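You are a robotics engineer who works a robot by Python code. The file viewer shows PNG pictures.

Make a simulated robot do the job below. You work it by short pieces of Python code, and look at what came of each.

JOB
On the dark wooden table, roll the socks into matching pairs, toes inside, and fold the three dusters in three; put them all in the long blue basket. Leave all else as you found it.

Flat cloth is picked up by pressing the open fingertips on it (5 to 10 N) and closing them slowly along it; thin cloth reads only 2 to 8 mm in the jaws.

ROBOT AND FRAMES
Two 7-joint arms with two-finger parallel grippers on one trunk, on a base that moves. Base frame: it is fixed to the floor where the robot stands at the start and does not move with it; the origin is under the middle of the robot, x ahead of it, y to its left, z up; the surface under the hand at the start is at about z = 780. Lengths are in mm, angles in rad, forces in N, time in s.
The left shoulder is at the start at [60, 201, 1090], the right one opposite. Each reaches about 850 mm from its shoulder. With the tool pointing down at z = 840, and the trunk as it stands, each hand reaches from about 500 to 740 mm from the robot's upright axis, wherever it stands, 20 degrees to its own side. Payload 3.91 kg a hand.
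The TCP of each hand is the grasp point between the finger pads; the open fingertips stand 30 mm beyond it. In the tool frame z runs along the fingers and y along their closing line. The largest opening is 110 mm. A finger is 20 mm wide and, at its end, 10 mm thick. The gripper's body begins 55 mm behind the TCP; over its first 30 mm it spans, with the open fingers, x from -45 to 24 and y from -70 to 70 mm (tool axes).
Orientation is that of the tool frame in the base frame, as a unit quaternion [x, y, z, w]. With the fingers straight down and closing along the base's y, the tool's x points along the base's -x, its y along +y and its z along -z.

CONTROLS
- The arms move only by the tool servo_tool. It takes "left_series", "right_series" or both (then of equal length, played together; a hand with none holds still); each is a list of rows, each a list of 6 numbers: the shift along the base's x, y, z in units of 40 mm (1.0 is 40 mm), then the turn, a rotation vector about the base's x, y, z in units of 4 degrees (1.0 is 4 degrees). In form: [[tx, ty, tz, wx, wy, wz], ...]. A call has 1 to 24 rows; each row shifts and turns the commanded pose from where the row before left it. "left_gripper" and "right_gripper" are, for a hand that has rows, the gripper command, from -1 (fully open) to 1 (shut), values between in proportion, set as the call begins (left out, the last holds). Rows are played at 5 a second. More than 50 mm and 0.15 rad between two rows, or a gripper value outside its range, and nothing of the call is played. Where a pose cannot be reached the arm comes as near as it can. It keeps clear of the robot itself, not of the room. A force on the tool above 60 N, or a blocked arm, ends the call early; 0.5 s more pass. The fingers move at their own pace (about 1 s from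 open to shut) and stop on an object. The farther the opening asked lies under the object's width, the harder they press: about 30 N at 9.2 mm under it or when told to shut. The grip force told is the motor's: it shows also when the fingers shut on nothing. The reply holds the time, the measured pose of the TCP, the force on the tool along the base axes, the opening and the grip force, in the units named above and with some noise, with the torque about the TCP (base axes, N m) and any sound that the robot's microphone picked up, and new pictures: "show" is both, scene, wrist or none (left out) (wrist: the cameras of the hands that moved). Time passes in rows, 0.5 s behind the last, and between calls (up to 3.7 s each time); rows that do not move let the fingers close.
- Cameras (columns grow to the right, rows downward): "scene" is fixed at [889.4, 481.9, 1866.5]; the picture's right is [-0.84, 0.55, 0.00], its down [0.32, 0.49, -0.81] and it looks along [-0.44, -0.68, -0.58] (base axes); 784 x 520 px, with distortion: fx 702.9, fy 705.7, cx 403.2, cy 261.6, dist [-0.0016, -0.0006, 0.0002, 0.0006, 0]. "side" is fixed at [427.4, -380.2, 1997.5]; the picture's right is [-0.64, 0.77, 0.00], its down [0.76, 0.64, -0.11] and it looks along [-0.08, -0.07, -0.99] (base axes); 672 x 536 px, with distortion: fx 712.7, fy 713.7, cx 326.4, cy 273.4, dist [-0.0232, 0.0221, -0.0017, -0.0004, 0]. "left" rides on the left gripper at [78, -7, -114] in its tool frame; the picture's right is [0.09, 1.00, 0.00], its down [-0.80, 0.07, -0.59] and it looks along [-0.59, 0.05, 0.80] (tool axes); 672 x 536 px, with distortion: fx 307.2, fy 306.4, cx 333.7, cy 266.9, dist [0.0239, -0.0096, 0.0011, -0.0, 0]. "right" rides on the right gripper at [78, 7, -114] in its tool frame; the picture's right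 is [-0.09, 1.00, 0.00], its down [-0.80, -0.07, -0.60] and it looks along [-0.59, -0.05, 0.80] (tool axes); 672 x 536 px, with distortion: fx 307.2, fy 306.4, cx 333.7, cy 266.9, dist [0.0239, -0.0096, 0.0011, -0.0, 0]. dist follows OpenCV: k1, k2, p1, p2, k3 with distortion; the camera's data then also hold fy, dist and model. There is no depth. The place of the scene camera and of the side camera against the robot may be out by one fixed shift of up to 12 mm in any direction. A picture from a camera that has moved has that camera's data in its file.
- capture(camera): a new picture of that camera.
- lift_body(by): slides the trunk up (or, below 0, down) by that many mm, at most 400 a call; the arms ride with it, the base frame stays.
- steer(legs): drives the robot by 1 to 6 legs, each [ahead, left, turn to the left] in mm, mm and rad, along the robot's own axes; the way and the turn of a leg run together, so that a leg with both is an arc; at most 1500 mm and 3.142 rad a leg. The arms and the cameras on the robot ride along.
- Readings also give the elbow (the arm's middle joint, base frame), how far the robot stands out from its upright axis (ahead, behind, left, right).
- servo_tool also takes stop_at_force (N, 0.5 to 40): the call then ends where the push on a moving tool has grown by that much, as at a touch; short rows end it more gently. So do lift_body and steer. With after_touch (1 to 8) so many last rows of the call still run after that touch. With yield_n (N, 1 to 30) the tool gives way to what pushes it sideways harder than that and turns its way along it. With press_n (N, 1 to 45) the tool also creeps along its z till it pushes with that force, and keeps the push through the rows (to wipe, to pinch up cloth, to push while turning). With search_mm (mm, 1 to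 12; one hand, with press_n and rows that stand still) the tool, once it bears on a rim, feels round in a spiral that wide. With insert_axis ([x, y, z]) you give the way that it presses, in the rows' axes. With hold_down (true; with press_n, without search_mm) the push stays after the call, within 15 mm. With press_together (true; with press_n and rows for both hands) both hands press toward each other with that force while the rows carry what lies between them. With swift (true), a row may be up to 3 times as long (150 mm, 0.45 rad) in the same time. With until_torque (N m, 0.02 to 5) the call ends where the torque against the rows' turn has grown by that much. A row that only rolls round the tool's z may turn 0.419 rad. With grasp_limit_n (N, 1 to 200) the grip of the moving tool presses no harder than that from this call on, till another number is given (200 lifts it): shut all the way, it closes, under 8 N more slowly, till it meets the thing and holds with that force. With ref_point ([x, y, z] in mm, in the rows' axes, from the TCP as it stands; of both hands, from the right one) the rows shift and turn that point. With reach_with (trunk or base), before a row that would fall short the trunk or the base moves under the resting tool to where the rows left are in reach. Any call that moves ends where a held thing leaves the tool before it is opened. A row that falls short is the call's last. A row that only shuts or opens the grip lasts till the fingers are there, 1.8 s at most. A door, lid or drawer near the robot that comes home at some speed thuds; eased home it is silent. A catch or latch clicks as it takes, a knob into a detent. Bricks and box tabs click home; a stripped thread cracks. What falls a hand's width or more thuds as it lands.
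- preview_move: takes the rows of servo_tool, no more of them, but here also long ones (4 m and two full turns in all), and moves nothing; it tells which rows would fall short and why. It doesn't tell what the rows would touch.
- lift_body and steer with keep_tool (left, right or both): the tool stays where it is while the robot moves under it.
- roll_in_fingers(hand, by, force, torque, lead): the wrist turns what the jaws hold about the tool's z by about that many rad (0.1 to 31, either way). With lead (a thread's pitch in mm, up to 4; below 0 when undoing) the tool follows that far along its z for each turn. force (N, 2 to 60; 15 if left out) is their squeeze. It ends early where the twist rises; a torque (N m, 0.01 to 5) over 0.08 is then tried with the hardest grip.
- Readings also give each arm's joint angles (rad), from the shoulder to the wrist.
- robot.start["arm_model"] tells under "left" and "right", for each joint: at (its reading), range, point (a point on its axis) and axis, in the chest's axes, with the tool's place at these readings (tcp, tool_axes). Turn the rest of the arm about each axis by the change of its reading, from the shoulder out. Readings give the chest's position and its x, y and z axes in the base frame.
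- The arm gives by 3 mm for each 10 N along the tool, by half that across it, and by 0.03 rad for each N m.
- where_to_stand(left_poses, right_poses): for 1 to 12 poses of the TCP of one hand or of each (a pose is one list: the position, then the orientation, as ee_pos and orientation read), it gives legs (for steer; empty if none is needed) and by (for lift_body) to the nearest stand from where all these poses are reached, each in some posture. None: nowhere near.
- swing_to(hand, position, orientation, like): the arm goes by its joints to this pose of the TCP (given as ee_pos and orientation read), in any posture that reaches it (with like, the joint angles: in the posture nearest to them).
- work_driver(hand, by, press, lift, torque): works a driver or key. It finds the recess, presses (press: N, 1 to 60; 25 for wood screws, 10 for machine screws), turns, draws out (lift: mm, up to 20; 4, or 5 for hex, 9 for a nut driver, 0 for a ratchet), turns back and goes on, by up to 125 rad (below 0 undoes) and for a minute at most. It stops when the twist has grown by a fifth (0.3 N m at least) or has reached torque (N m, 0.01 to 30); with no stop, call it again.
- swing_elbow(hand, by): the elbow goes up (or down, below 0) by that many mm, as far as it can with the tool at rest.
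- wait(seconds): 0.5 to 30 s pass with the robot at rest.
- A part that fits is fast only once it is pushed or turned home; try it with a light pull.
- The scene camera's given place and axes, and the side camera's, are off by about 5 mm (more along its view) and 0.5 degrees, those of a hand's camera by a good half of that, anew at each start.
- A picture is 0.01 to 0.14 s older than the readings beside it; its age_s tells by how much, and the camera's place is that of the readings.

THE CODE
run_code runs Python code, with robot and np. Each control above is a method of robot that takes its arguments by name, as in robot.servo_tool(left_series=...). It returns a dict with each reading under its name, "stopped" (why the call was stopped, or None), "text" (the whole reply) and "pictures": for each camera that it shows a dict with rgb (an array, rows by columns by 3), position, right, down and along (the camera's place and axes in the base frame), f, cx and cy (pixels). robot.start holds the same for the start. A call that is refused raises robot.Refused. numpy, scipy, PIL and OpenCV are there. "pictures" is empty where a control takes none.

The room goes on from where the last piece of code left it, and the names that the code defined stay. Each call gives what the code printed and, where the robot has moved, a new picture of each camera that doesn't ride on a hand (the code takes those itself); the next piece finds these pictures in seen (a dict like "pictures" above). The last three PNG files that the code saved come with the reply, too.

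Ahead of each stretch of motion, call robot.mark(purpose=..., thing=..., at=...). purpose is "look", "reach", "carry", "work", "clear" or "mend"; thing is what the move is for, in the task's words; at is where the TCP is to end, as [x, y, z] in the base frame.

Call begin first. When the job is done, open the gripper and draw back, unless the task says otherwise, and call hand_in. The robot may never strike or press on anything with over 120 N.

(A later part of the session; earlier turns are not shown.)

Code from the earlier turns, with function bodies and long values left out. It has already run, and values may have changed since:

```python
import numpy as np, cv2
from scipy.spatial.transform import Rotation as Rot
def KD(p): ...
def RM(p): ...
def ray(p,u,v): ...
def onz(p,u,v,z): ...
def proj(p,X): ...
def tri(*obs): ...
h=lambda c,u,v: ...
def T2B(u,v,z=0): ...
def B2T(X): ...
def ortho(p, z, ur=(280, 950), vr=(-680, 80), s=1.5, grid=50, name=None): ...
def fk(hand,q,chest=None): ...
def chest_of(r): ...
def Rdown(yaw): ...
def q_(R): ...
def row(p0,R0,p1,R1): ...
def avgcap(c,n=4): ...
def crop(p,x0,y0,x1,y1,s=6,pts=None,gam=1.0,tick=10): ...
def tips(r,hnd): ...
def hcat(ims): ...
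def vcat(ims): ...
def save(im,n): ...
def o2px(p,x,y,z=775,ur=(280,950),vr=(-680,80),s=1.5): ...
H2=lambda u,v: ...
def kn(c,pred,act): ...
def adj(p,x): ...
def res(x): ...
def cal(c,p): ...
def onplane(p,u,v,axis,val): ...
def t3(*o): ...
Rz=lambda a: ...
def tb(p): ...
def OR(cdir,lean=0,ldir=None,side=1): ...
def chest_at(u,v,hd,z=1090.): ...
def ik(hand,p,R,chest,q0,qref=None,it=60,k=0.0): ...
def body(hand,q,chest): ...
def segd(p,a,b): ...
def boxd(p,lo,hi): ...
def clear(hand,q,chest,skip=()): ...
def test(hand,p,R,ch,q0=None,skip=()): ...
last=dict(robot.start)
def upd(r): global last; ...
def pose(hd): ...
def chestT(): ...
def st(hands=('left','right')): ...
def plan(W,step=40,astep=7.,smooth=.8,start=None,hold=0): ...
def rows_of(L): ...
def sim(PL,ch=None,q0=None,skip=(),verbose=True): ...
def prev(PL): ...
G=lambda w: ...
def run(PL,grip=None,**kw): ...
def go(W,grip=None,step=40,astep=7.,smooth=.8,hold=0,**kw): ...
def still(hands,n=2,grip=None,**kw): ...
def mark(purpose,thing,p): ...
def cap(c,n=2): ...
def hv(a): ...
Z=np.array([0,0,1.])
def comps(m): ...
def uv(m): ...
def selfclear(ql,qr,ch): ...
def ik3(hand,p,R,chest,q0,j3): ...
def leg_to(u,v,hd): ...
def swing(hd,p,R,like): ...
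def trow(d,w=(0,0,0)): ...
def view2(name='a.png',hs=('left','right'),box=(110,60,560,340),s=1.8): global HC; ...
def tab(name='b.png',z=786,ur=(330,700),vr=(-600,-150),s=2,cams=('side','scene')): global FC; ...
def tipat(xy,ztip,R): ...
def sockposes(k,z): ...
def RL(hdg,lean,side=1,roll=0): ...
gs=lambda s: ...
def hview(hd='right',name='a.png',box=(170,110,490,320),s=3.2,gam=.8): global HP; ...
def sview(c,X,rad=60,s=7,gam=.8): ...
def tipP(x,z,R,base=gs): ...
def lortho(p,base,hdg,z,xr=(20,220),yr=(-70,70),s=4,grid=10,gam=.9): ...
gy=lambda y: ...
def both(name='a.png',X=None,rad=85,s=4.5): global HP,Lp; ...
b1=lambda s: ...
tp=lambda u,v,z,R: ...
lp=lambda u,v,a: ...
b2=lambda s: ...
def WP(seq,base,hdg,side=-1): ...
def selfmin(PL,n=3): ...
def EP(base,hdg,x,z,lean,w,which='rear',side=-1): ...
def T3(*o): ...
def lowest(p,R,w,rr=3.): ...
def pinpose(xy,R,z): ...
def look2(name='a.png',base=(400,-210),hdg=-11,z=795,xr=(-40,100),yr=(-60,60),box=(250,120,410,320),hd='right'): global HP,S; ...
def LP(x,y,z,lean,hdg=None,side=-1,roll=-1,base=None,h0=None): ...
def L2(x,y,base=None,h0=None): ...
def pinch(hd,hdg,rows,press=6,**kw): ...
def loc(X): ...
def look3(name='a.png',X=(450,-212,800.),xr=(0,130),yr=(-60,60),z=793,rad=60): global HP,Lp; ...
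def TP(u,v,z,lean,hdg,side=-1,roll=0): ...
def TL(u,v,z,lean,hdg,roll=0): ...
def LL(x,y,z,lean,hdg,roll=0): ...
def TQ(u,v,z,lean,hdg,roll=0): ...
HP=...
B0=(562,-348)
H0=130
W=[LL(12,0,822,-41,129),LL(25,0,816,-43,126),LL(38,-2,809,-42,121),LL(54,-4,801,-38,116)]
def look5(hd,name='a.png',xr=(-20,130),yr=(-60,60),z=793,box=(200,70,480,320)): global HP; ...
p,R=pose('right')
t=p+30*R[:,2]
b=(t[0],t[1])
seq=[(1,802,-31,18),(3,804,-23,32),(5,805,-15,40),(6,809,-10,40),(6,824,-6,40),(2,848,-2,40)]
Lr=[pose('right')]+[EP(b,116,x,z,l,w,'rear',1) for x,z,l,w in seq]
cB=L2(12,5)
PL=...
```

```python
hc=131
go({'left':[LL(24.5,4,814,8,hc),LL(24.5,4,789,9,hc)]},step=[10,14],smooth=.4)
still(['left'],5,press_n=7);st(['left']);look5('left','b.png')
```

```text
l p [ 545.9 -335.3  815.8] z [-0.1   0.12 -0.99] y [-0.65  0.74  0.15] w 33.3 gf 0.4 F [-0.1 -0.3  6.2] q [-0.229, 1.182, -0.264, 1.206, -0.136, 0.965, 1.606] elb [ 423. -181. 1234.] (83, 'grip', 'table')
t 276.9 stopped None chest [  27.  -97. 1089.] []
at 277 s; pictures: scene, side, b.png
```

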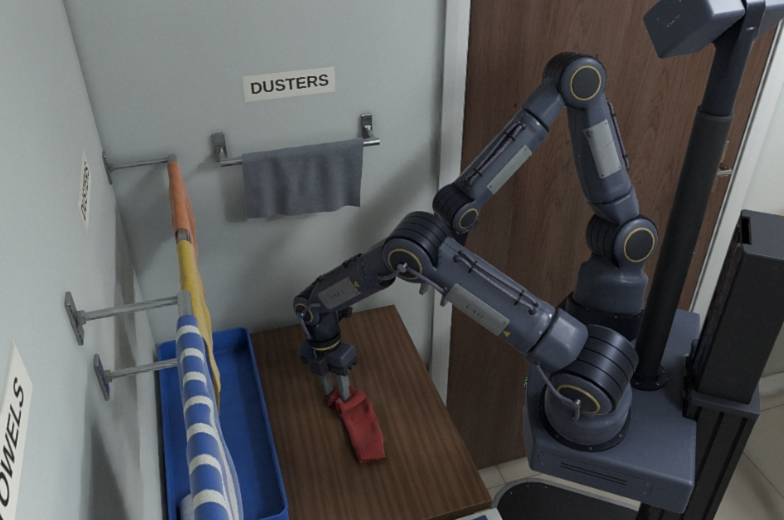

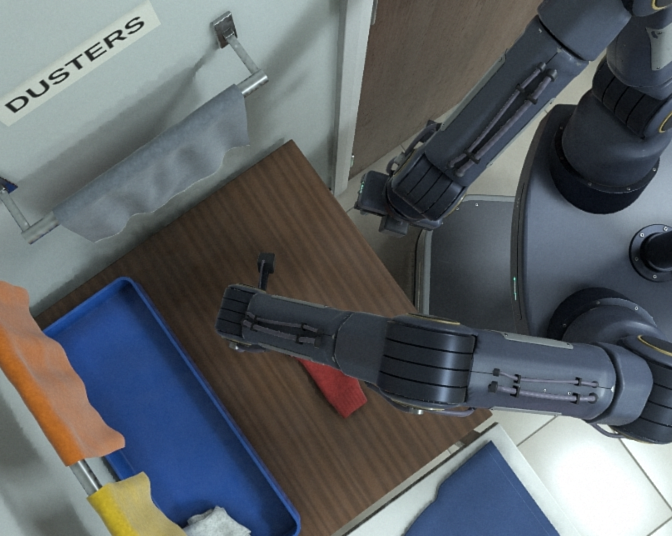

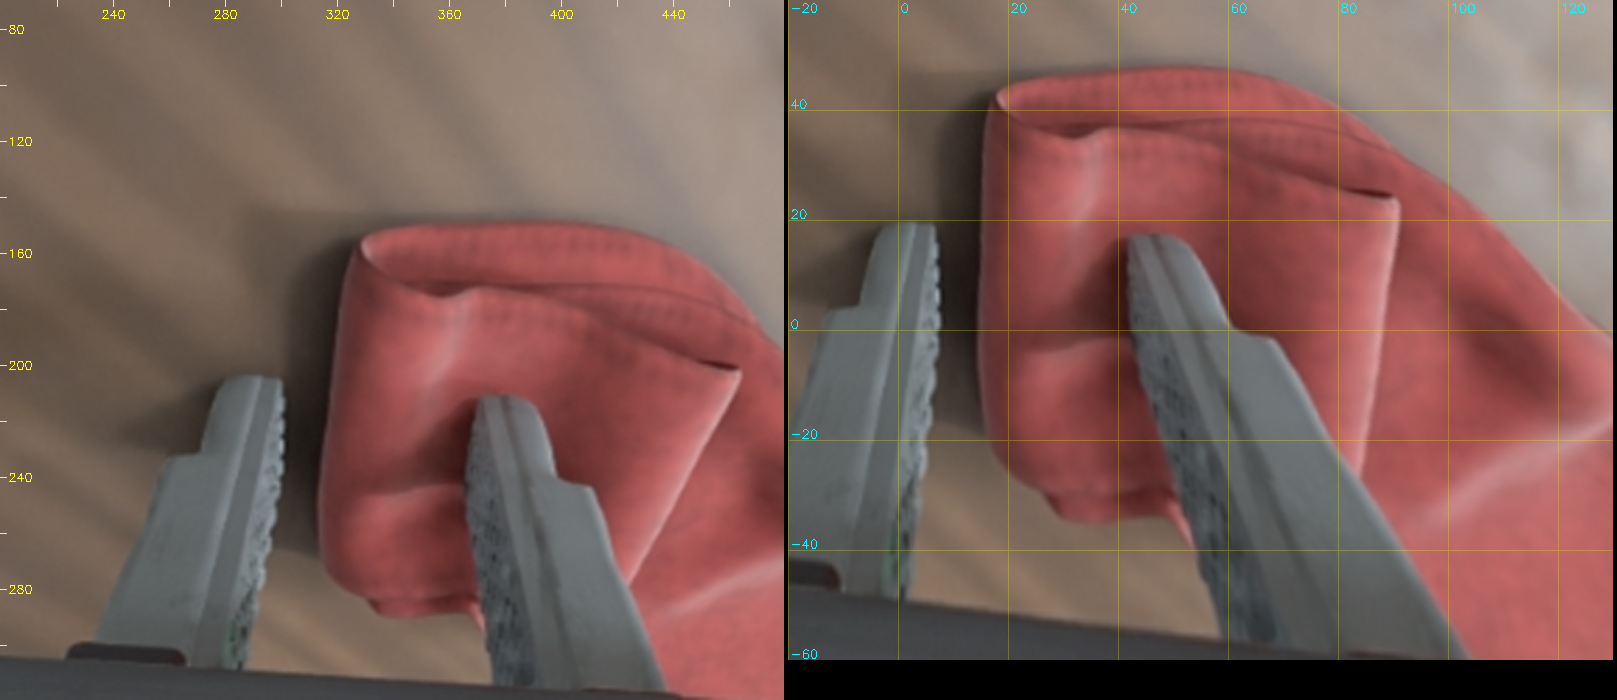

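```python
mark('work','red socks: roll one turn on',TL(516,-242,812,-41,92)[0])
pinch('left',hc,[4,6,3,0,0],7);st(['left'])
W=[LL(40,4,805,0,130),LL(49,3,824,-18,126),LL(62,1,836,-34,120),LL(76,-4,840,-45,113)]
PL=plan({'left':W},step=14,astep=7,smooth=.5);sim(PL);print(selfmin(PL))
if prev(PL):
    run(PL);st(['left']);look5('left',xr=(0,150),yr=(-70,60))
    save(sview('scene',np.array([520,-280,810.]),50,8,.6),'b.png')
```

```text
l p [ 537.2 -326.3  817.2] z [-0.1   0.12 -0.99] y [-0.65  0.74  0.15] w 5.8 gf 29.8 F [ 0.7 -0.8  7.1] q [-0.237, 1.154, -0.267, 1.272, -0.138, 0.93, 1.611] elb [ 420. -178. 1243.] (83, 'grip', 'table')
t 278.5 stopped None chest [  27.  -97. 1089.] []
sim left 10 rows err 0 limit margin 0.5 clear (80, 'grip', 'table', 10) q [ 0.03  0.8  -0.18  2.15 -0.56 -0.54  1.42] elb [ 443.  -55. 1308.]
(85, 'elbow', 'wristj')
preview: every row is in reach
l p [ 507.3 -267.   858.4] z [ 0.28 -0.65 -0.71] y [-0.28  0.65 -0.71] w 5.3 gf 29.7 F [-0.2  0.5 -0.1] q [0.03, 0.806, -0.195, 2.154, -0.571, -0.559, 1.426] elb [ 442.  -57. 1307.] (77, 'grip', 'table')
t 281.5 stopped None chest [  27.  -96. 1089.] []
at 282 s; pictures: scene, side, a.png, b.png
```

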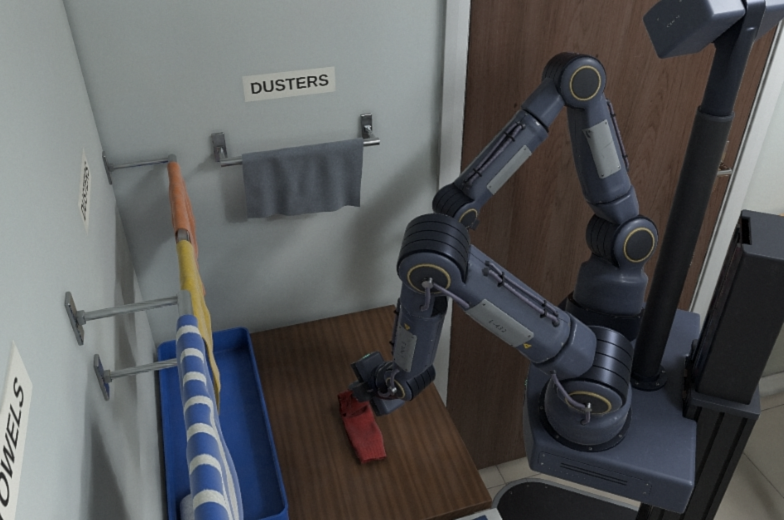

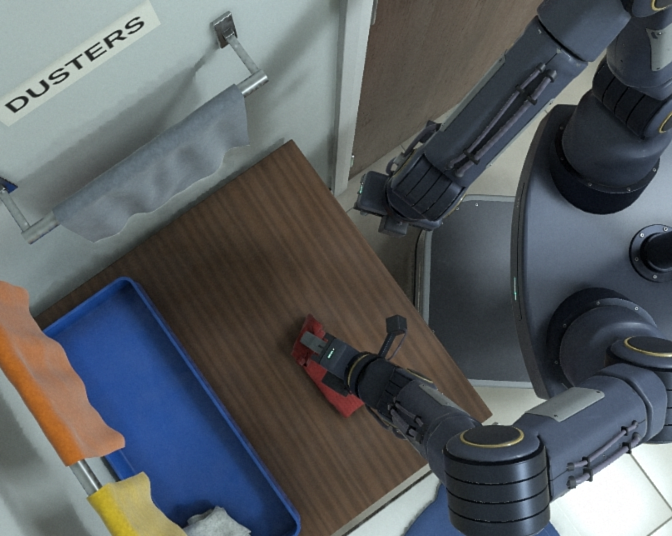

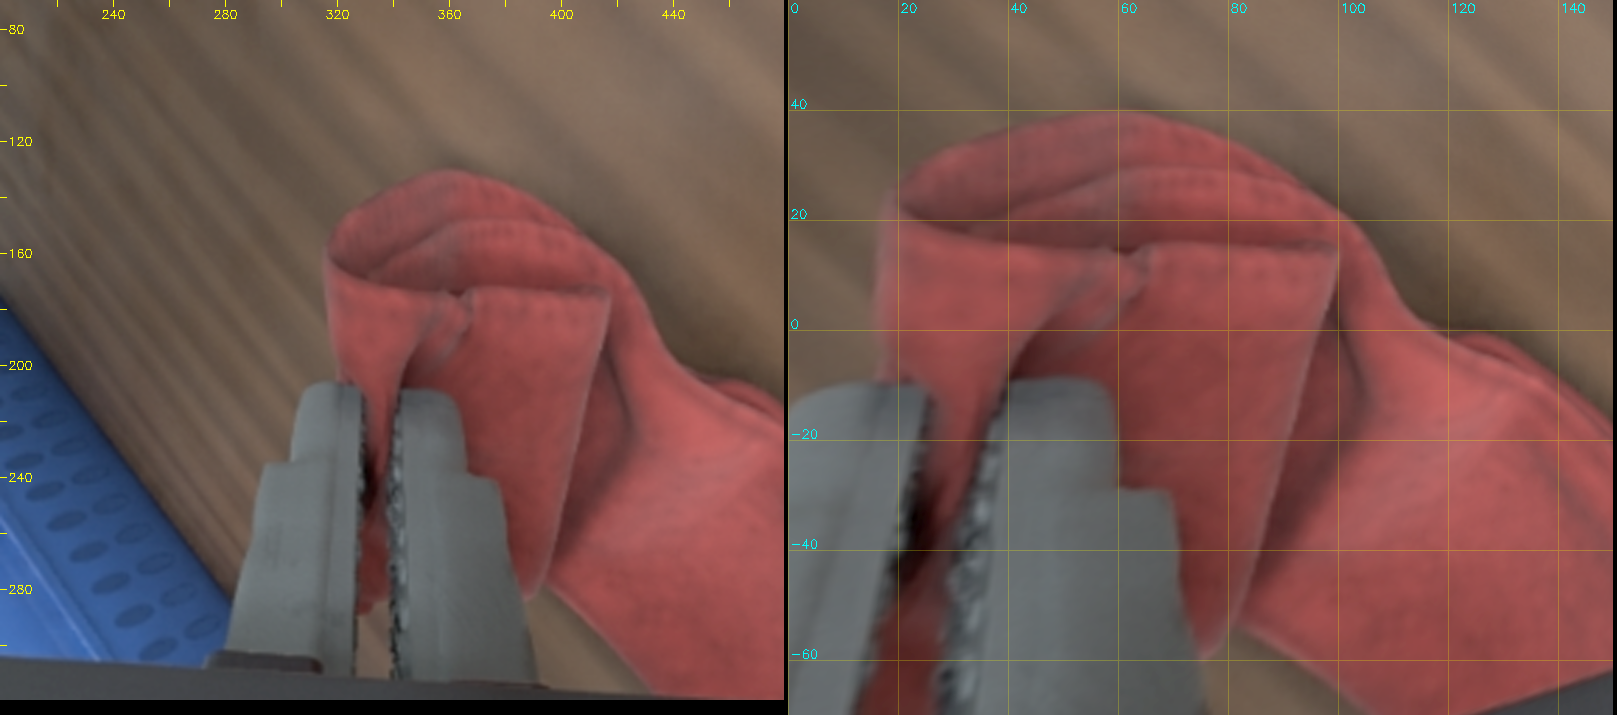

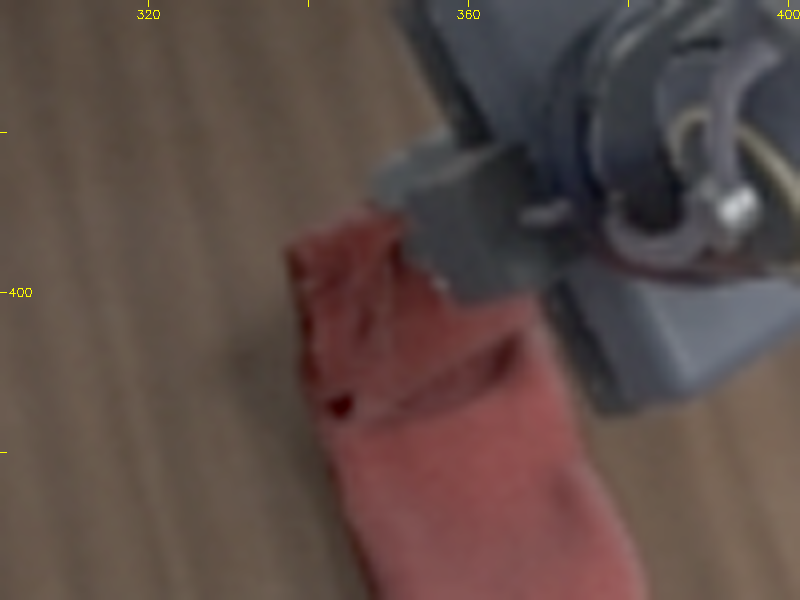

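```python
W=[LL(66,-2,827,-48,114),LL(82,-7,828,-48,108),TL(516,-262,822,-46,99),TL(516,-240,810,-42,92)]
PL=plan({'left':W},step=11,astep=7,smooth=.45);sim(PL);print(selfmin(PL))
if prev(PL):
    run(PL);st(['left']);B0=(518,-300);H0=90;look5('left',xr=(-20,160),yr=(-60,60))
    save(sview('scene',np.array([520,-250,810.]),50,8,.6),'b.png')
```

```text
sim left 8 rows err 0 limit margin 0.5 clear (55, 'grip', 'table', 8) q [ 0.34  0.8  -0.09  2.02 -1.5  -0.44  1.8 ] elb [ 476.    8. 1281.]
(139, 'cam', 'grip')
preview: every row is in reach
l p [ 514.5 -220.7  832.9] z [ 0.03 -0.67 -0.74] y [-0.03  0.74 -0.67] w 5.1 gf 30.4 F [-0.   0.1  0.3] q [0.34, 0.799, -0.087, 2.028, -1.487, -0.443, 1.787] elb [ 473.    7. 1283.] (56, 'grip', 'table')
t 284.2 stopped None chest [  27.  -96. 1089.] []
at 284 s; pictures: scene, side, a.png, b.png
```

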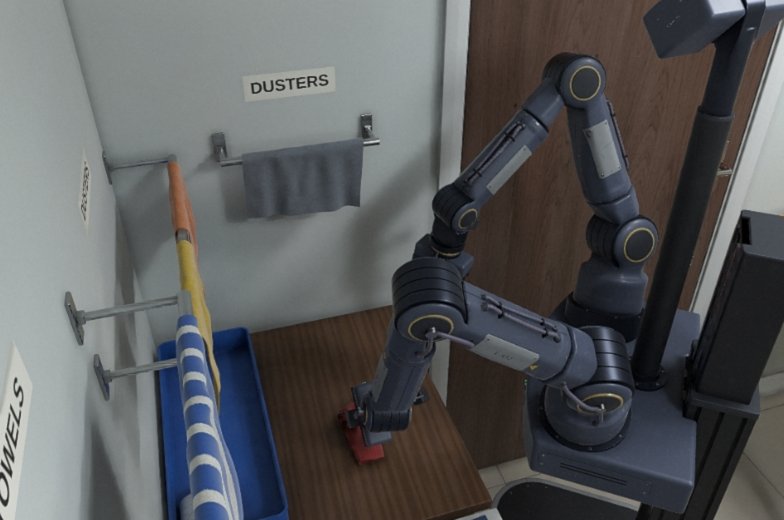

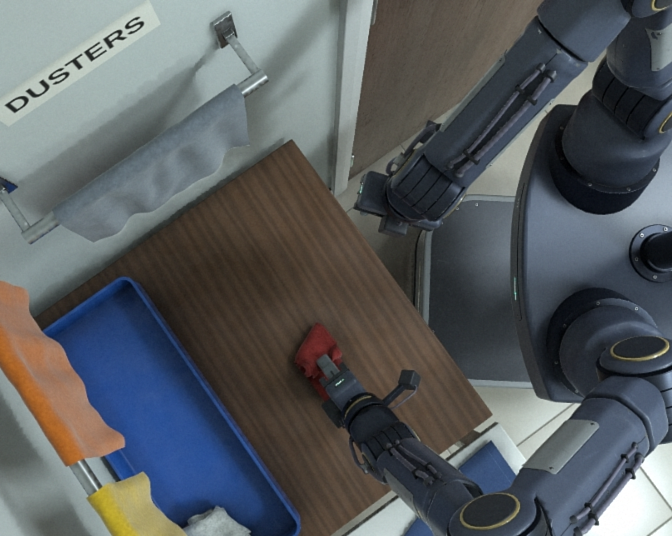

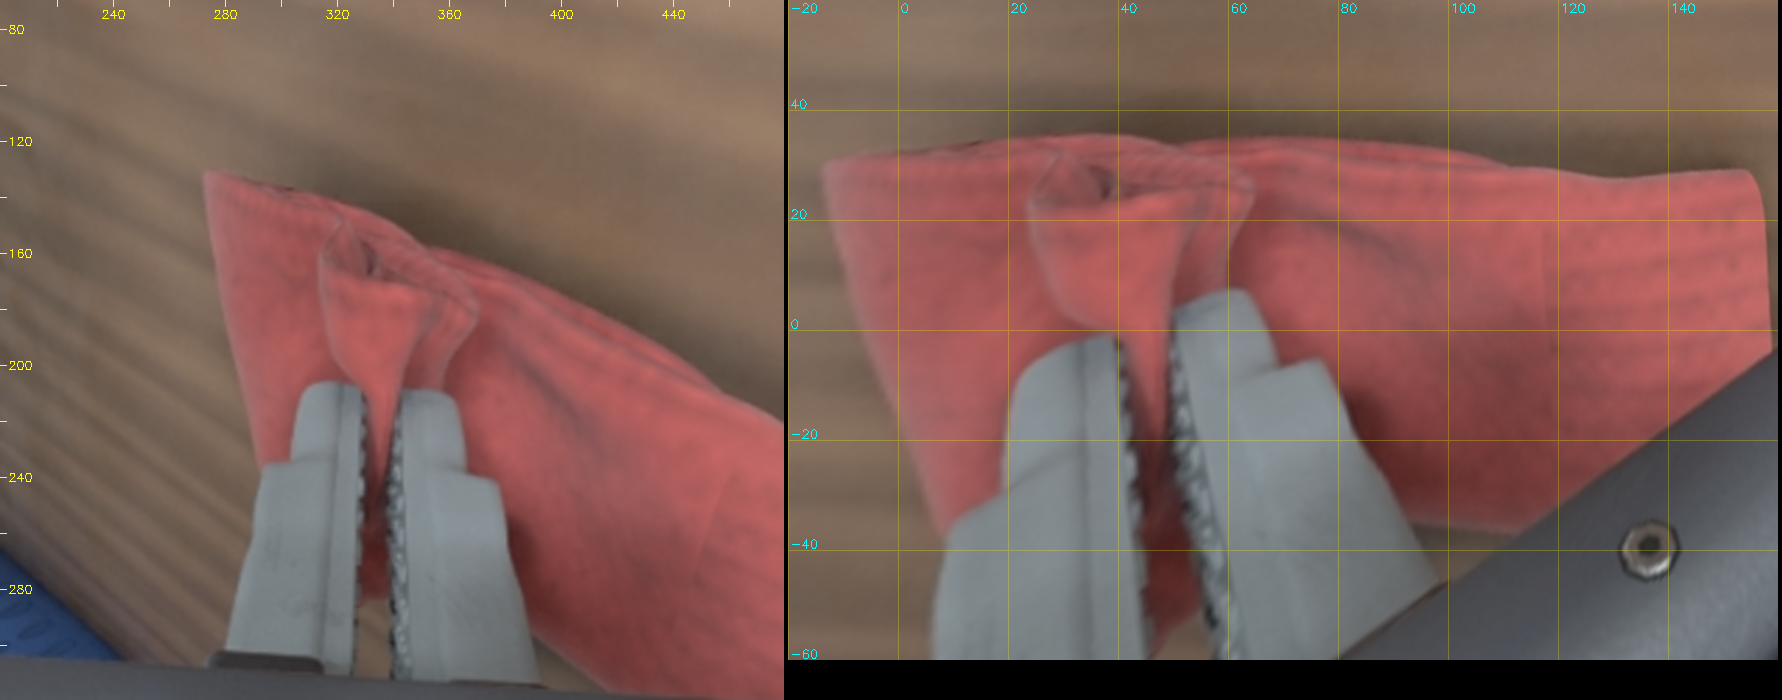

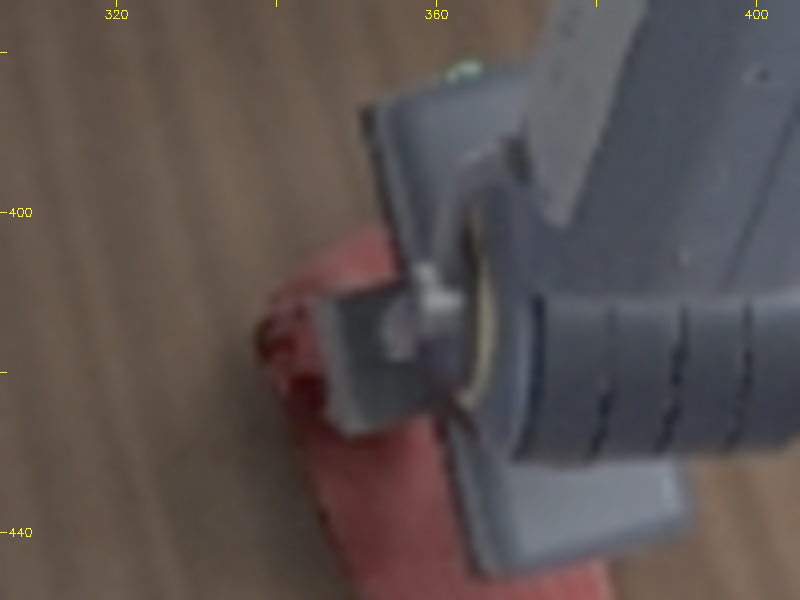

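```python
p,R=pose('left');t=p+30*R[:,2];b=(t[0],t[1])
seq=[(0,811,-35,16),(1,811,-28,28),(2,812,-21,36),(2,824,-14,36),(-8,842,-8,36)]
L=[pose('left')]+[EP(b,92,x,z,l,w,'rear',1) for x,z,l,w in seq]
P2=plan({'left':[LL(30,0,844,0,100),LL(12,0,832,6,106)]},step=25,start={'left':L[-1]},smooth=.4)
PL={'left':L+P2['left'][1:]};sim(PL);print(selfmin(PL))
mark('reach','red socks: rear crease for the last turn',LL(12,0,788,9,106)[0])
if prev(PL):
    run(PL,{'left':38});st(['left']);look5('left',xr=(-20,170),yr=(-60,60))
    save(sview('scene',np.array([520,-240,800.]),50,8,.6),'b.png')
```

```text
sim left 9 rows err 44 limit margin 0.02 clear (56, 'grip', 'table', 0) q [-0.8   1.93 -1.85  1.53 -1.57 -1.63  2.98] elb [ 213. -310. 1056.]
(-55, 'fore', 'grip')
preview: left hand would fall short: row 7, 8, 9 (row 7: the arm would meet the other arm; short by 23.0 mm and 0.105 rad; another posture of the arm reaches the last pose; with reach_with the robot looks for a place from which the rows are in reach)
at 284 s; pictures: scene, side
```

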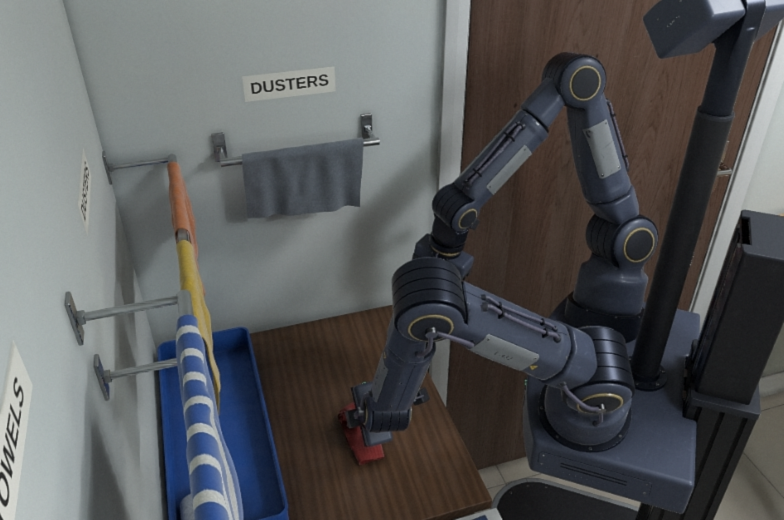

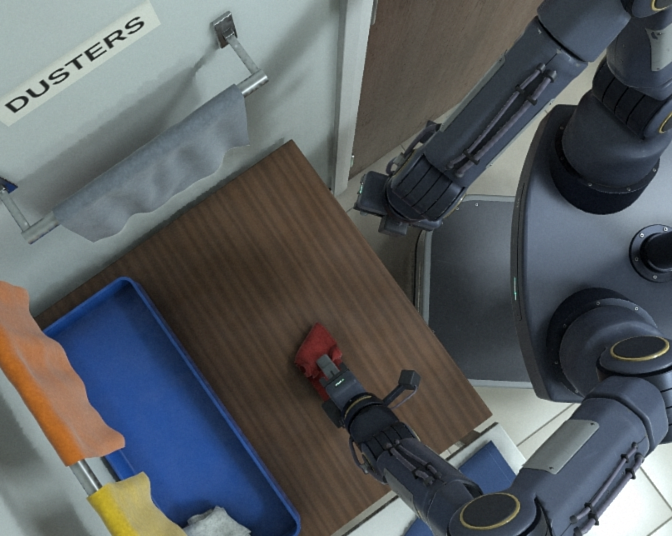

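```python
def EPr(base,hdg,x,z,lean,w,roll,side=1):
    R=RL(hdg,lean,side,roll);n=R[:,1]*(1 if side==1 else -1)
    e=np.array([base[0],base[1],0])+x*hv(hdg)+z*Z
    return (e+n*w/2-30*R[:,2],R)
def qpath(PL,hd,q0=None,ch=None):
    q=np.array(last[hd+'_joint angles']) if q0 is None else q0;ch=ch or chestT();Q=[q];em=0
    for p,R in PL[hd][1:]:
        q,e,a=ik(hd,p,R,ch,q);Q.append(q);em=max(em,e+100*a)
    return np.array(Q),em
for prof in ([0,0,0,0,0,0],[6,12,14,12,8,4],[10,18,20,16,10,4],[-6,-12,-14,-12,-8,-4],[-10,-18,-22,-18,-12,-6],[12,22,26,22,14,6],[14,22,22,22,22,12]):
    seq=[(0,811,-41,16),(1,812,-36,28),(2,814,-27,36),(2,826,-17,36),(-8,842,-8,36)]
    L=[pose('left')]+[EPr(b,92,x,z,l,w,r) for (x,z,l,w),r in zip(seq,prof)]
    P2=plan({'left':[LL(30,0,844,0,100,prof[5]),LL(12,0,832,6,106)]},step=25,start={'left':L[-1]},smooth=.4)
    PL={'left':L+P2['left'][1:]};Q,em=qpath(PL,'left')
    print(prof,round(em),Q[-1].round(2),np.abs(np.diff(Q,axis=0)).sum(0).round(2));print('   q5',Q[:,4].round(2),'q6',Q[:,5].round(2))
```

```text
[0, 0, 0, 0, 0, 0] 44 [-0.8   1.93 -1.85  1.53 -1.57 -1.63  2.98] [1.24 1.21 1.76 0.5  1.33 1.5  1.19]
   q5 [-1.49 -1.5  -1.59 -1.9  -2.19 -2.12 -1.9  -1.6  -1.57 -1.57] q6 [-0.44 -0.44 -0.35 -0.29 -0.41 -0.72 -0.98 -1.46 -1.59 -1.63]
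[6, 12, 14, 12, 8, 4] 0 [-0.27  0.96 -0.25  1.53 -0.27  0.83  1.28] [0.64 0.33 0.43 0.78 1.22 1.37 0.85]
   q5 [-1.49 -1.08 -0.72 -0.52 -0.48 -0.46 -0.43 -0.36 -0.3  -0.27] q6 [-0.44 -0.45 -0.49 -0.35 -0.05  0.31  0.41  0.59  0.75  0.83]
[10, 18, 20, 16, 10, 4] 0 [-0.4   0.99 -0.44  1.53 -0.05  0.81  1.12] [0.77 0.39 0.43 0.89 1.44 1.63 1.05]
   q5 [-1.49 -0.86 -0.47 -0.26 -0.22 -0.21 -0.17 -0.12 -0.07 -0.05] q6 [-0.44 -0.53 -0.63 -0.49 -0.14  0.24  0.36  0.56  0.72  0.81]
[-6, -12, -14, -12, -8, -4] 44 [-0.8   1.93 -1.85  1.53 -1.57 -1.63  2.98] [1.14 1.13 1.76 0.5  1.72 1.19 1.19]
   q5 [-1.49 -1.85 -2.11 -2.28 -2.39 -2.12 -1.9  -1.6  -1.57 -1.57] q6 [-0.44 -0.51 -0.63 -0.67 -0.7  -0.94 -1.17 -1.55 -1.61 -1.63]
[-10, -18, -22, -18, -12, -6] 44 [-0.8   1.93 -1.85  1.53 -1.57 -1.63  2.98] [1.14 1.13 1.76 0.57 1.72 1.19 1.19]
   q5 [-1.49 -1.99 -2.23 -2.38 -2.39 -2.13 -1.97 -1.67 -1.57 -1.57 -1.57] q6 [-0.44 -0.6  -0.77 -0.87 -0.87 -1.05 -1.18 -1.52 -1.62 -1.63 -1.63]
[12, 22, 26, 22, 14, 6] 0 [-0.5   1.04 -0.61  1.53  0.17  0.82  0.96] [0.95 0.45 0.56 0.96 1.66 1.83 1.24]
   q5 [-1.49 -0.77 -0.34 -0.07  0.03  0.04  0.06  0.09  0.12  0.15  0.17] q6 [-0.44 -0.58 -0.73 -0.63 -0.28  0.15  0.25  0.44  0.61  0.75  0.82]
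[14, 22, 22, 22, 22, 12] 0 [-0.54  1.07 -0.68  1.53  0.26  0.83  0.9 ] [1.2  0.35 0.74 0.95 1.74 1.84 1.11]
   q5 [-1.49 -0.69 -0.34 -0.18 -0.    0.13  0.14  0.17  0.19  0.22  0.24  0.26] q6 [-0.44 -0.63 -0.73 -0.54 -0.28 -0.01  0.1   0.3   0.49  0.63  0.76  0.83]
at 284 s; pictures: none, as the robot has not moved
```

```python
prof=[6,12,14,12,8,4]
L=[pose('left')]+[EPr(b,92,x,z,l,w,r) for (x,z,l,w),r in zip(seq,prof)]
P2=plan({'left':[LL(30,0,844,0,100,prof[5]),LL(12,0,832,6,106)]},step=25,start={'left':L[-1]},smooth=.4)
PL={'left':L+P2['left'][1:]};sim(PL);print(selfmin(PL))
if prev(PL):
    run(PL,{'left':38});st(['left']);look5('left',xr=(-20,170),yr=(-60,60))
    save(sview('scene',np.array([520,-240,800.]),50,8,.6),'b.png')
```

```text
sim left 9 rows err 0 limit margin 0.49 clear (52, 'grip', 'table', 1) q [-0.27  0.96 -0.25  1.53 -0.27  0.83  1.28] elb [ 406. -140. 1298.]
(100, 'cam', 'grip')
preview: every row is in reach
Traceback (most recent call last):
  File "code129", line 6, in <module>
    run(PL,{'left':38});st(['left']);look5('left',xr=(-20,170),yr=(-60,60))
    ~~~^^^^^^^^^^^^^^^^
  File "code9", line 56, in run
    r=upd(robot.servo_tool(**a,**kw))
          ~~~~~~~~~~~~~~~~^^^^^^^^^^
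Refused: row 3 steps farther than a row can; nothing moved
at 284 s; pictures: scene, side
```

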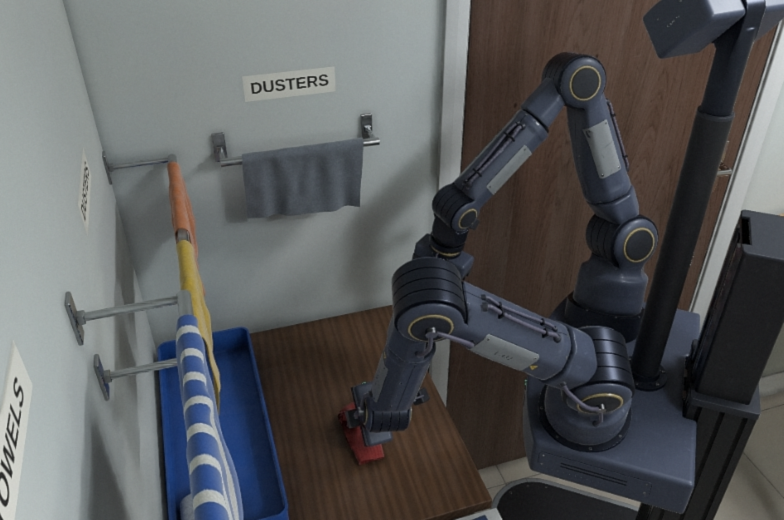

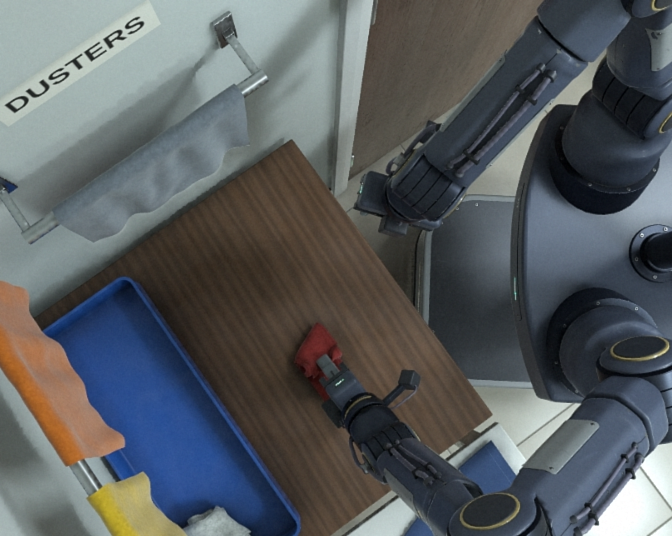

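```python
def dens(L,smax=48,amax=8.3):
    o=[L[0]]
    for (p0,R0),(p1,R1) in zip(L[:-1],L[1:]):
        rv=Rot.from_matrix(R1@R0.T).as_rotvec();n=int(np.ceil(max(np.linalg.norm(p1-p0)/smax,np.degrees(np.linalg.norm(rv))/amax,1e-6)))
        o+=[(p0+(p1-p0)*k/n,Rot.from_rotvec(rv*k/n).as_matrix()@R0) for k in range(1,n+1)]
    return o
seq=[(0,811,-39,16),(1,812,-34,28),(2,814,-27,36),(2,824,-19.5,36),(-4,836,-12.5,36)]
L=[pose('left')]+[EPr(b,92,x,z,l,w,r) for (x,z,l,w),r in zip(seq,[6,12,14,12,9])]
P2=plan({'left':[LL(40,0,845,-3,98,5),LL(12,0,832,6,106)]},step=25,start={'left':L[-1]},smooth=.4)
PL={'left':dens(L+P2['left'][1:])};sim(PL);print(selfmin(PL))
if prev(PL):
    run(PL,{'left':38});st(['left']);look5('left',xr=(-20,170),yr=(-60,60))
    save(sview('scene',np.array([520,-240,800.]),50,8,.6),'b.png')
```

```text
sim left 10 rows err 0 limit margin 0.49 clear (56, 'grip', 'table', 0) q [-0.24  0.95 -0.19  1.53 -0.33  0.84  1.32] elb [ 413. -133. 1296.]
(97, 'cam', 'grip')
preview: every row is in reach
l p [ 519.9 -290.   861.8] z [-0.03  0.1  -0.99] y [-0.27  0.96  0.1 ] w 38.1 gf 0.1 F [-0.1  0.2 -0.2] q [-0.222, 0.939, -0.176, 1.534, -0.346, 0.838, 1.319] elb [ 414. -131. 1298.] (131, 'grip', 'table')
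t 287.4 stopped None chest [  27.  -97. 1089.] []
at 287 s; pictures: scene, side, a.png, b.png
```

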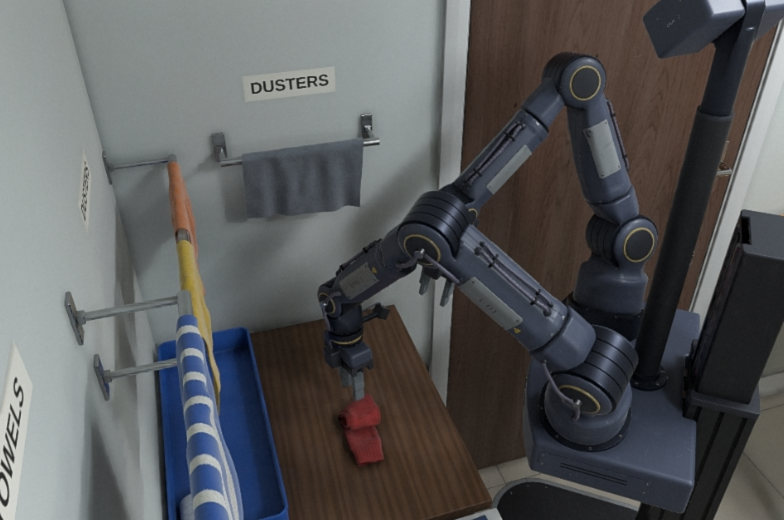

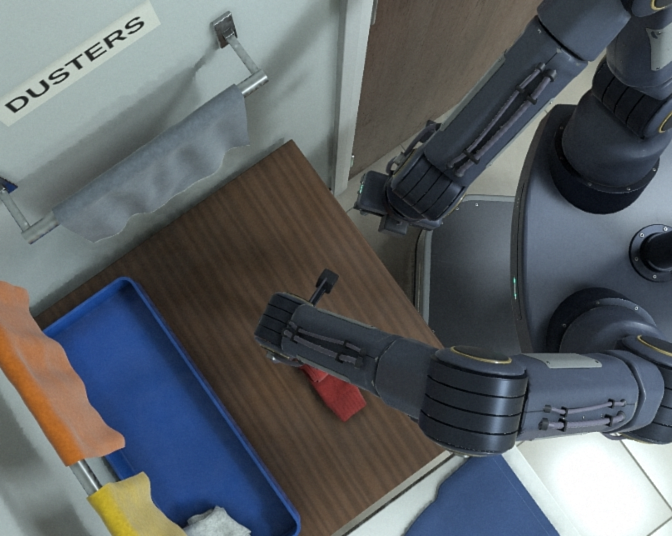

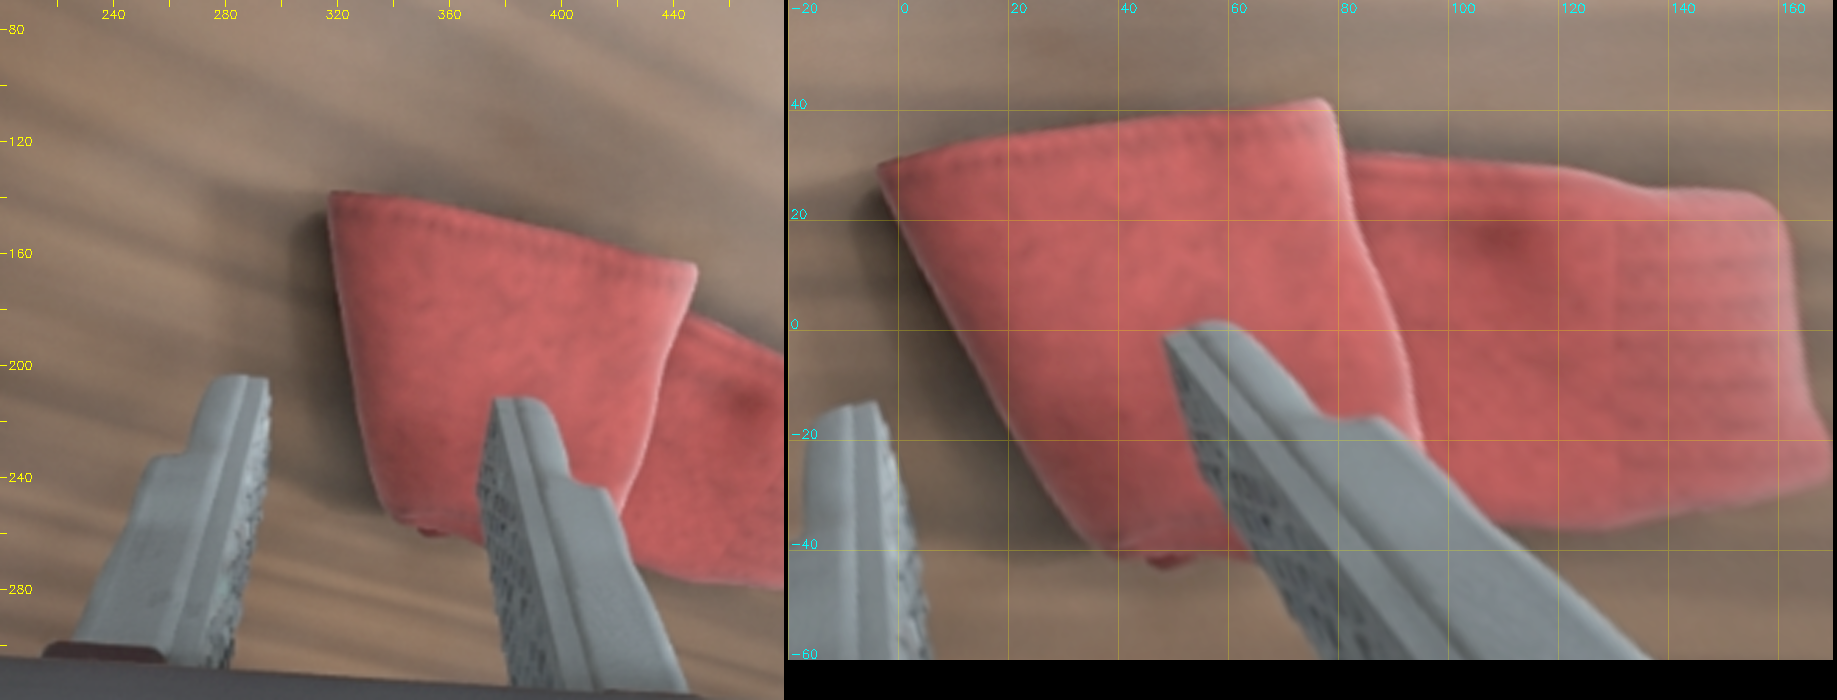

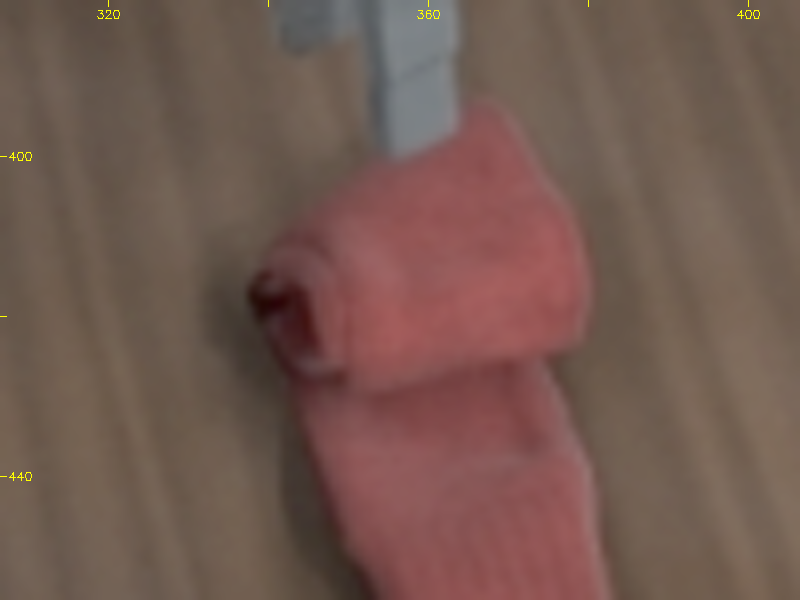

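```python
hc=116
arc=[LL(43,5,806,0,114),LL(52,4,824,-16,108,3),LL(66,3,833,-31,102,7),LL(84,2,835,-41,95,10),LL(104,1,833,-43,88,12),LL(122,0,824,-41,82,12),LL(133,0,814,-38,78,12)]
Wd=[LL(25,-2,818,8,hc),LL(25,-2,791,9,hc)]
PL=plan({'left':Wd+arc},step=13);Q,em=qpath(PL,'left');print(em,'q5',Q[:,4].round(2),'q6',Q[:,5].round(2));sim(PL)
go({'left':Wd},step=[11,14],smooth=.4)
still(['left'],5,press_n=7);st(['left']);look5('left','b.png',xr=(-20,170))
```

```text
0.0015834148846619748 q5 [-0.35 -0.34 -0.31 -0.3  -0.3  -0.3  -0.32 -0.34 -0.37 -0.41 -0.44 -0.49
 -0.56 -0.7  -0.86 -1.02 -1.2  -1.39 -1.54 -1.59] q6 [ 0.84  0.84  0.84  0.84  0.83  0.77  0.67  0.55  0.4   0.24  0.08 -0.09
 -0.25 -0.37 -0.45 -0.46 -0.44 -0.4  -0.38 -0.37]
sim left 19 rows err 0 limit margin 0.44 clear (65, 'grip', 'table', 19) q [ 0.61  0.7   0.03  2.12 -1.59 -0.37  1.5 ] elb [ 466.   77. 1290.]
l p [ 521.6 -279.8  819.3] z [-0.07  0.14 -0.99] y [-0.44  0.89  0.16] w 38.2 gf 0.2 F [0.8 0.1 6.4] q [-0.202, 1.047, -0.223, 1.487, -0.29, 0.82, 1.443] elb [ 424. -151. 1269.] (85, 'grip', 'table')
t 289.9 stopped None chest [  27.  -97. 1089.] []
at 290 s; pictures: scene, side, b.png
```

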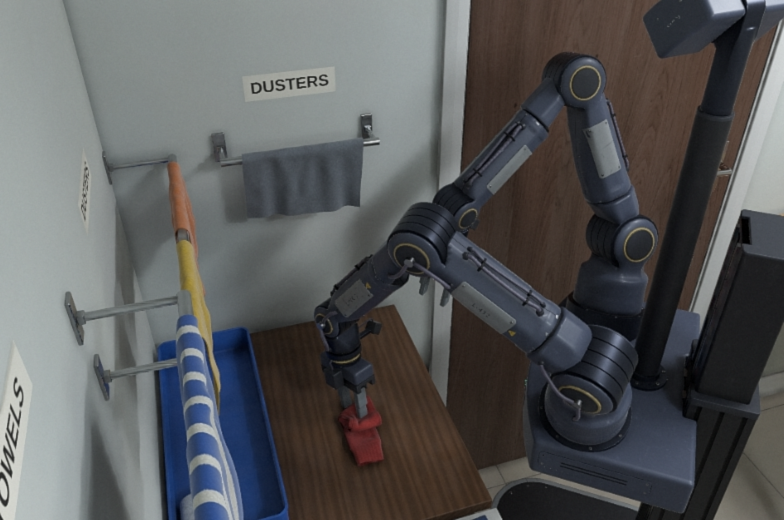

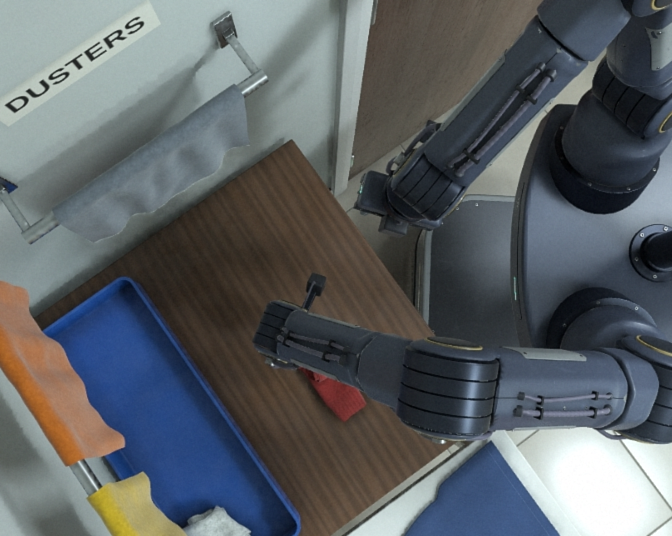

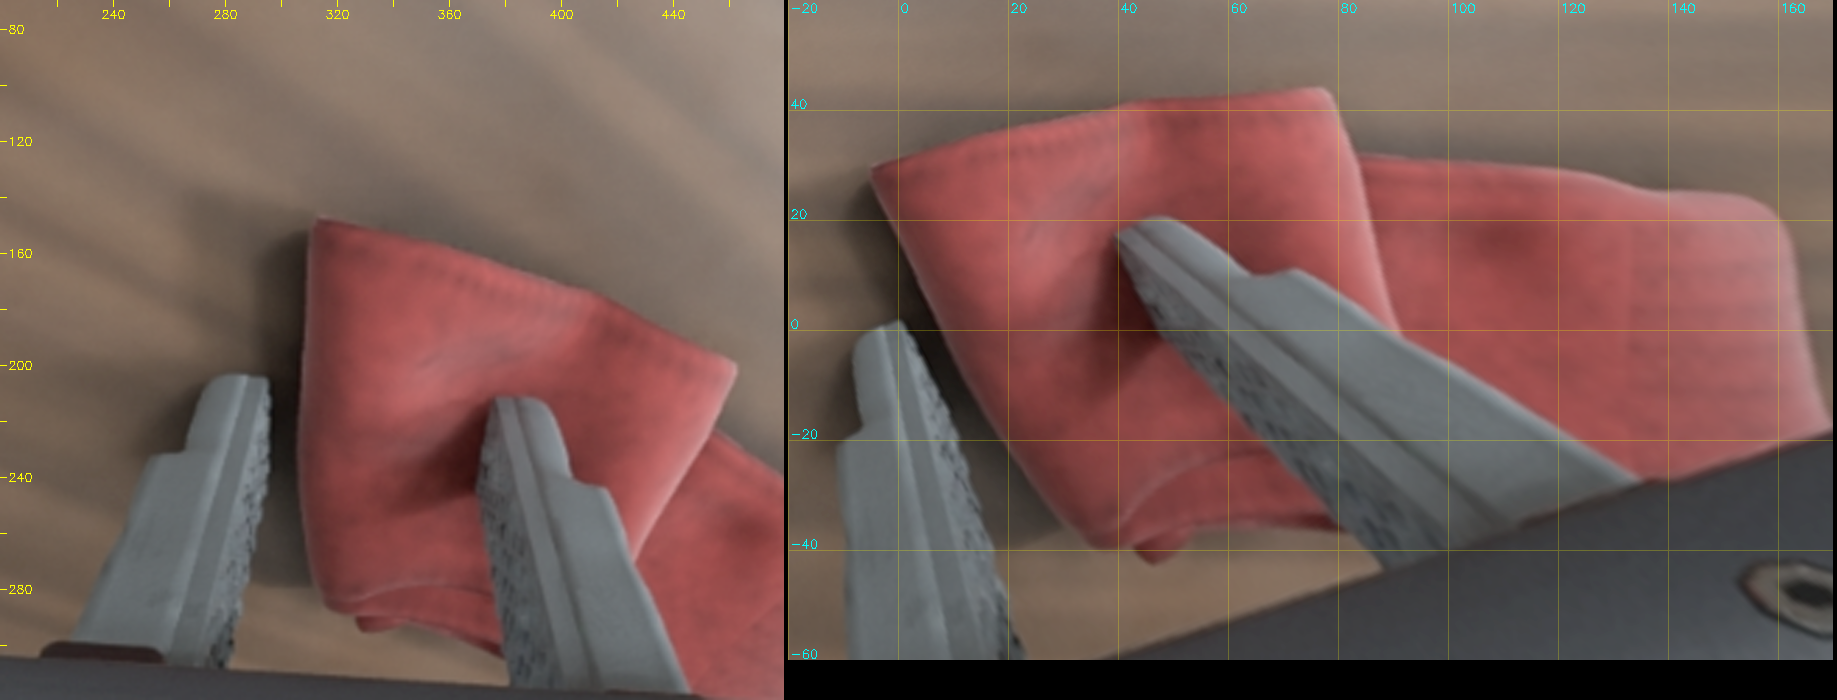

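```python
for r in (0,-6,-12,-18):
    arc=[LL(43,5,806,0,114),LL(52,4,824,-16,108,r*.4),LL(66,3,833,-31,102,r*.8),LL(84,2,835,-40,95,r),LL(104,1,833,-41,88,r),LL(122,0,824,-39,82,r),LL(133,0,814,-36,78,r)]
    back=[LL(150,0,816,-20,78,r*.6),LL(140,0,850,-5,78,0)]
    PL=plan({'left':arc+back},step=13);Q,em=qpath(PL,'left');print(r,round(em),np.abs(np.diff(Q,axis=0)).sum(0).round(2),Q[-1].round(2),'\n  q5',Q[::2,4].round(2),'\n  q6',Q[::2,5].round(2))
```

```text
0 0 [2.02 0.87 1.45 0.79 0.66 1.57 1.43] [ 0.6   0.67  0.53  1.96 -0.95  0.74  1.04] 
  q5 [-0.29 -0.31 -0.35 -0.39 -0.5  -0.7  -0.76 -0.79 -0.88 -0.93 -0.95] 
  q6 [ 0.82  0.69  0.44  0.17 -0.01  0.1   0.34  0.47  0.5   0.63  0.74]
-6 0 [2.01 0.86 1.5  0.76 0.55 1.29 1.76] [ 0.49  0.63  0.38  1.96 -0.84  0.67  0.96] 
  q5 [-0.29 -0.31 -0.34 -0.35 -0.39 -0.48 -0.51 -0.57 -0.68 -0.78 -0.84] 
  q6 [0.82 0.69 0.45 0.23 0.13 0.27 0.47 0.58 0.55 0.6  0.67]
-12 0 [1.96 0.84 1.49 0.81 0.54 1.16 1.95] [ 0.43  0.62  0.3   1.96 -0.78  0.64  0.91] 
  q5 [-0.29 -0.31 -0.33 -0.32 -0.3  -0.32 -0.36 -0.41 -0.51 -0.63 -0.76] 
  q6 [0.82 0.7  0.48 0.31 0.25 0.37 0.56 0.7  0.66 0.61 0.63]
-18 0 [1.88 0.85 1.45 0.89 0.64 1.2  2.06] [ 0.39  0.61  0.26  1.96 -0.74  0.63  0.88] 
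  q5 [-0.29 -0.31 -0.32 -0.28 -0.24 -0.23 -0.26 -0.32 -0.43 -0.56 -0.71] 
  q6 [0.82 0.69 0.49 0.35 0.35 0.5  0.7  0.84 0.76 0.66 0.63]
at 290 s; pictures: none, as the robot has not moved
```

```python
r=-8
arc=[LL(43,5,806,0,114),LL(52,4,824,-16,108,r*.4),LL(66,3,833,-31,102,r*.8),LL(84,2,835,-40,95,r),LL(104,1,833,-41,88,r),LL(122,0,824,-39,82,r),LL(133,0,814,-36,78,r)]
mark('work','red socks: last turn over the cuffs',arc[-1][0])
pinch('left',hc,[5,7,4,0,0],7);st(['left'])
PL=plan({'left':arc[:4]},step=13,astep=7,smooth=.45);sim(PL)
if prev(PL):
    run(PL);st(['left']);look5('left',xr=(0,180))
    save(sview('scene',np.array([520,-210,810.]),50,8,.6),'b.png')
```

```text
l p [ 515.2 -265.9  821.4] z [-0.07  0.14 -0.99] y [-0.44  0.88  0.16] w 7.0 gf 29.4 F [ 0.5 -1.7  6.5] q [-0.204, 1.014, -0.234, 1.555, -0.295, 0.782, 1.443] elb [ 421. -144. 1277.] (87, 'grip', 'table')
t 291.4 stopped None chest [  27.  -97. 1089.] []
sim left 9 rows err 0 limit margin 0.65 clear (83, 'grip', 'table', 9) q [ 1.01  0.86  0.72  1.98 -0.41  0.29  0.49] elb [ 479.  162. 1221.]
preview: every row is in reach
l p [ 518.1 -194.9  854.9] z [-0.09 -0.64 -0.76] y [-0.06  0.77 -0.64] w 6.1 gf 30.9 F [-0.1  0.1 -0.1] q [1.011, 0.86, 0.712, 1.983, -0.401, 0.29, 0.468] elb [ 477.  161. 1222.] (81, 'grip', 'table')
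t 294.0 stopped None chest [  27.  -96. 1089.] []
at 294 s; pictures: scene, side, a.png, b.png
```

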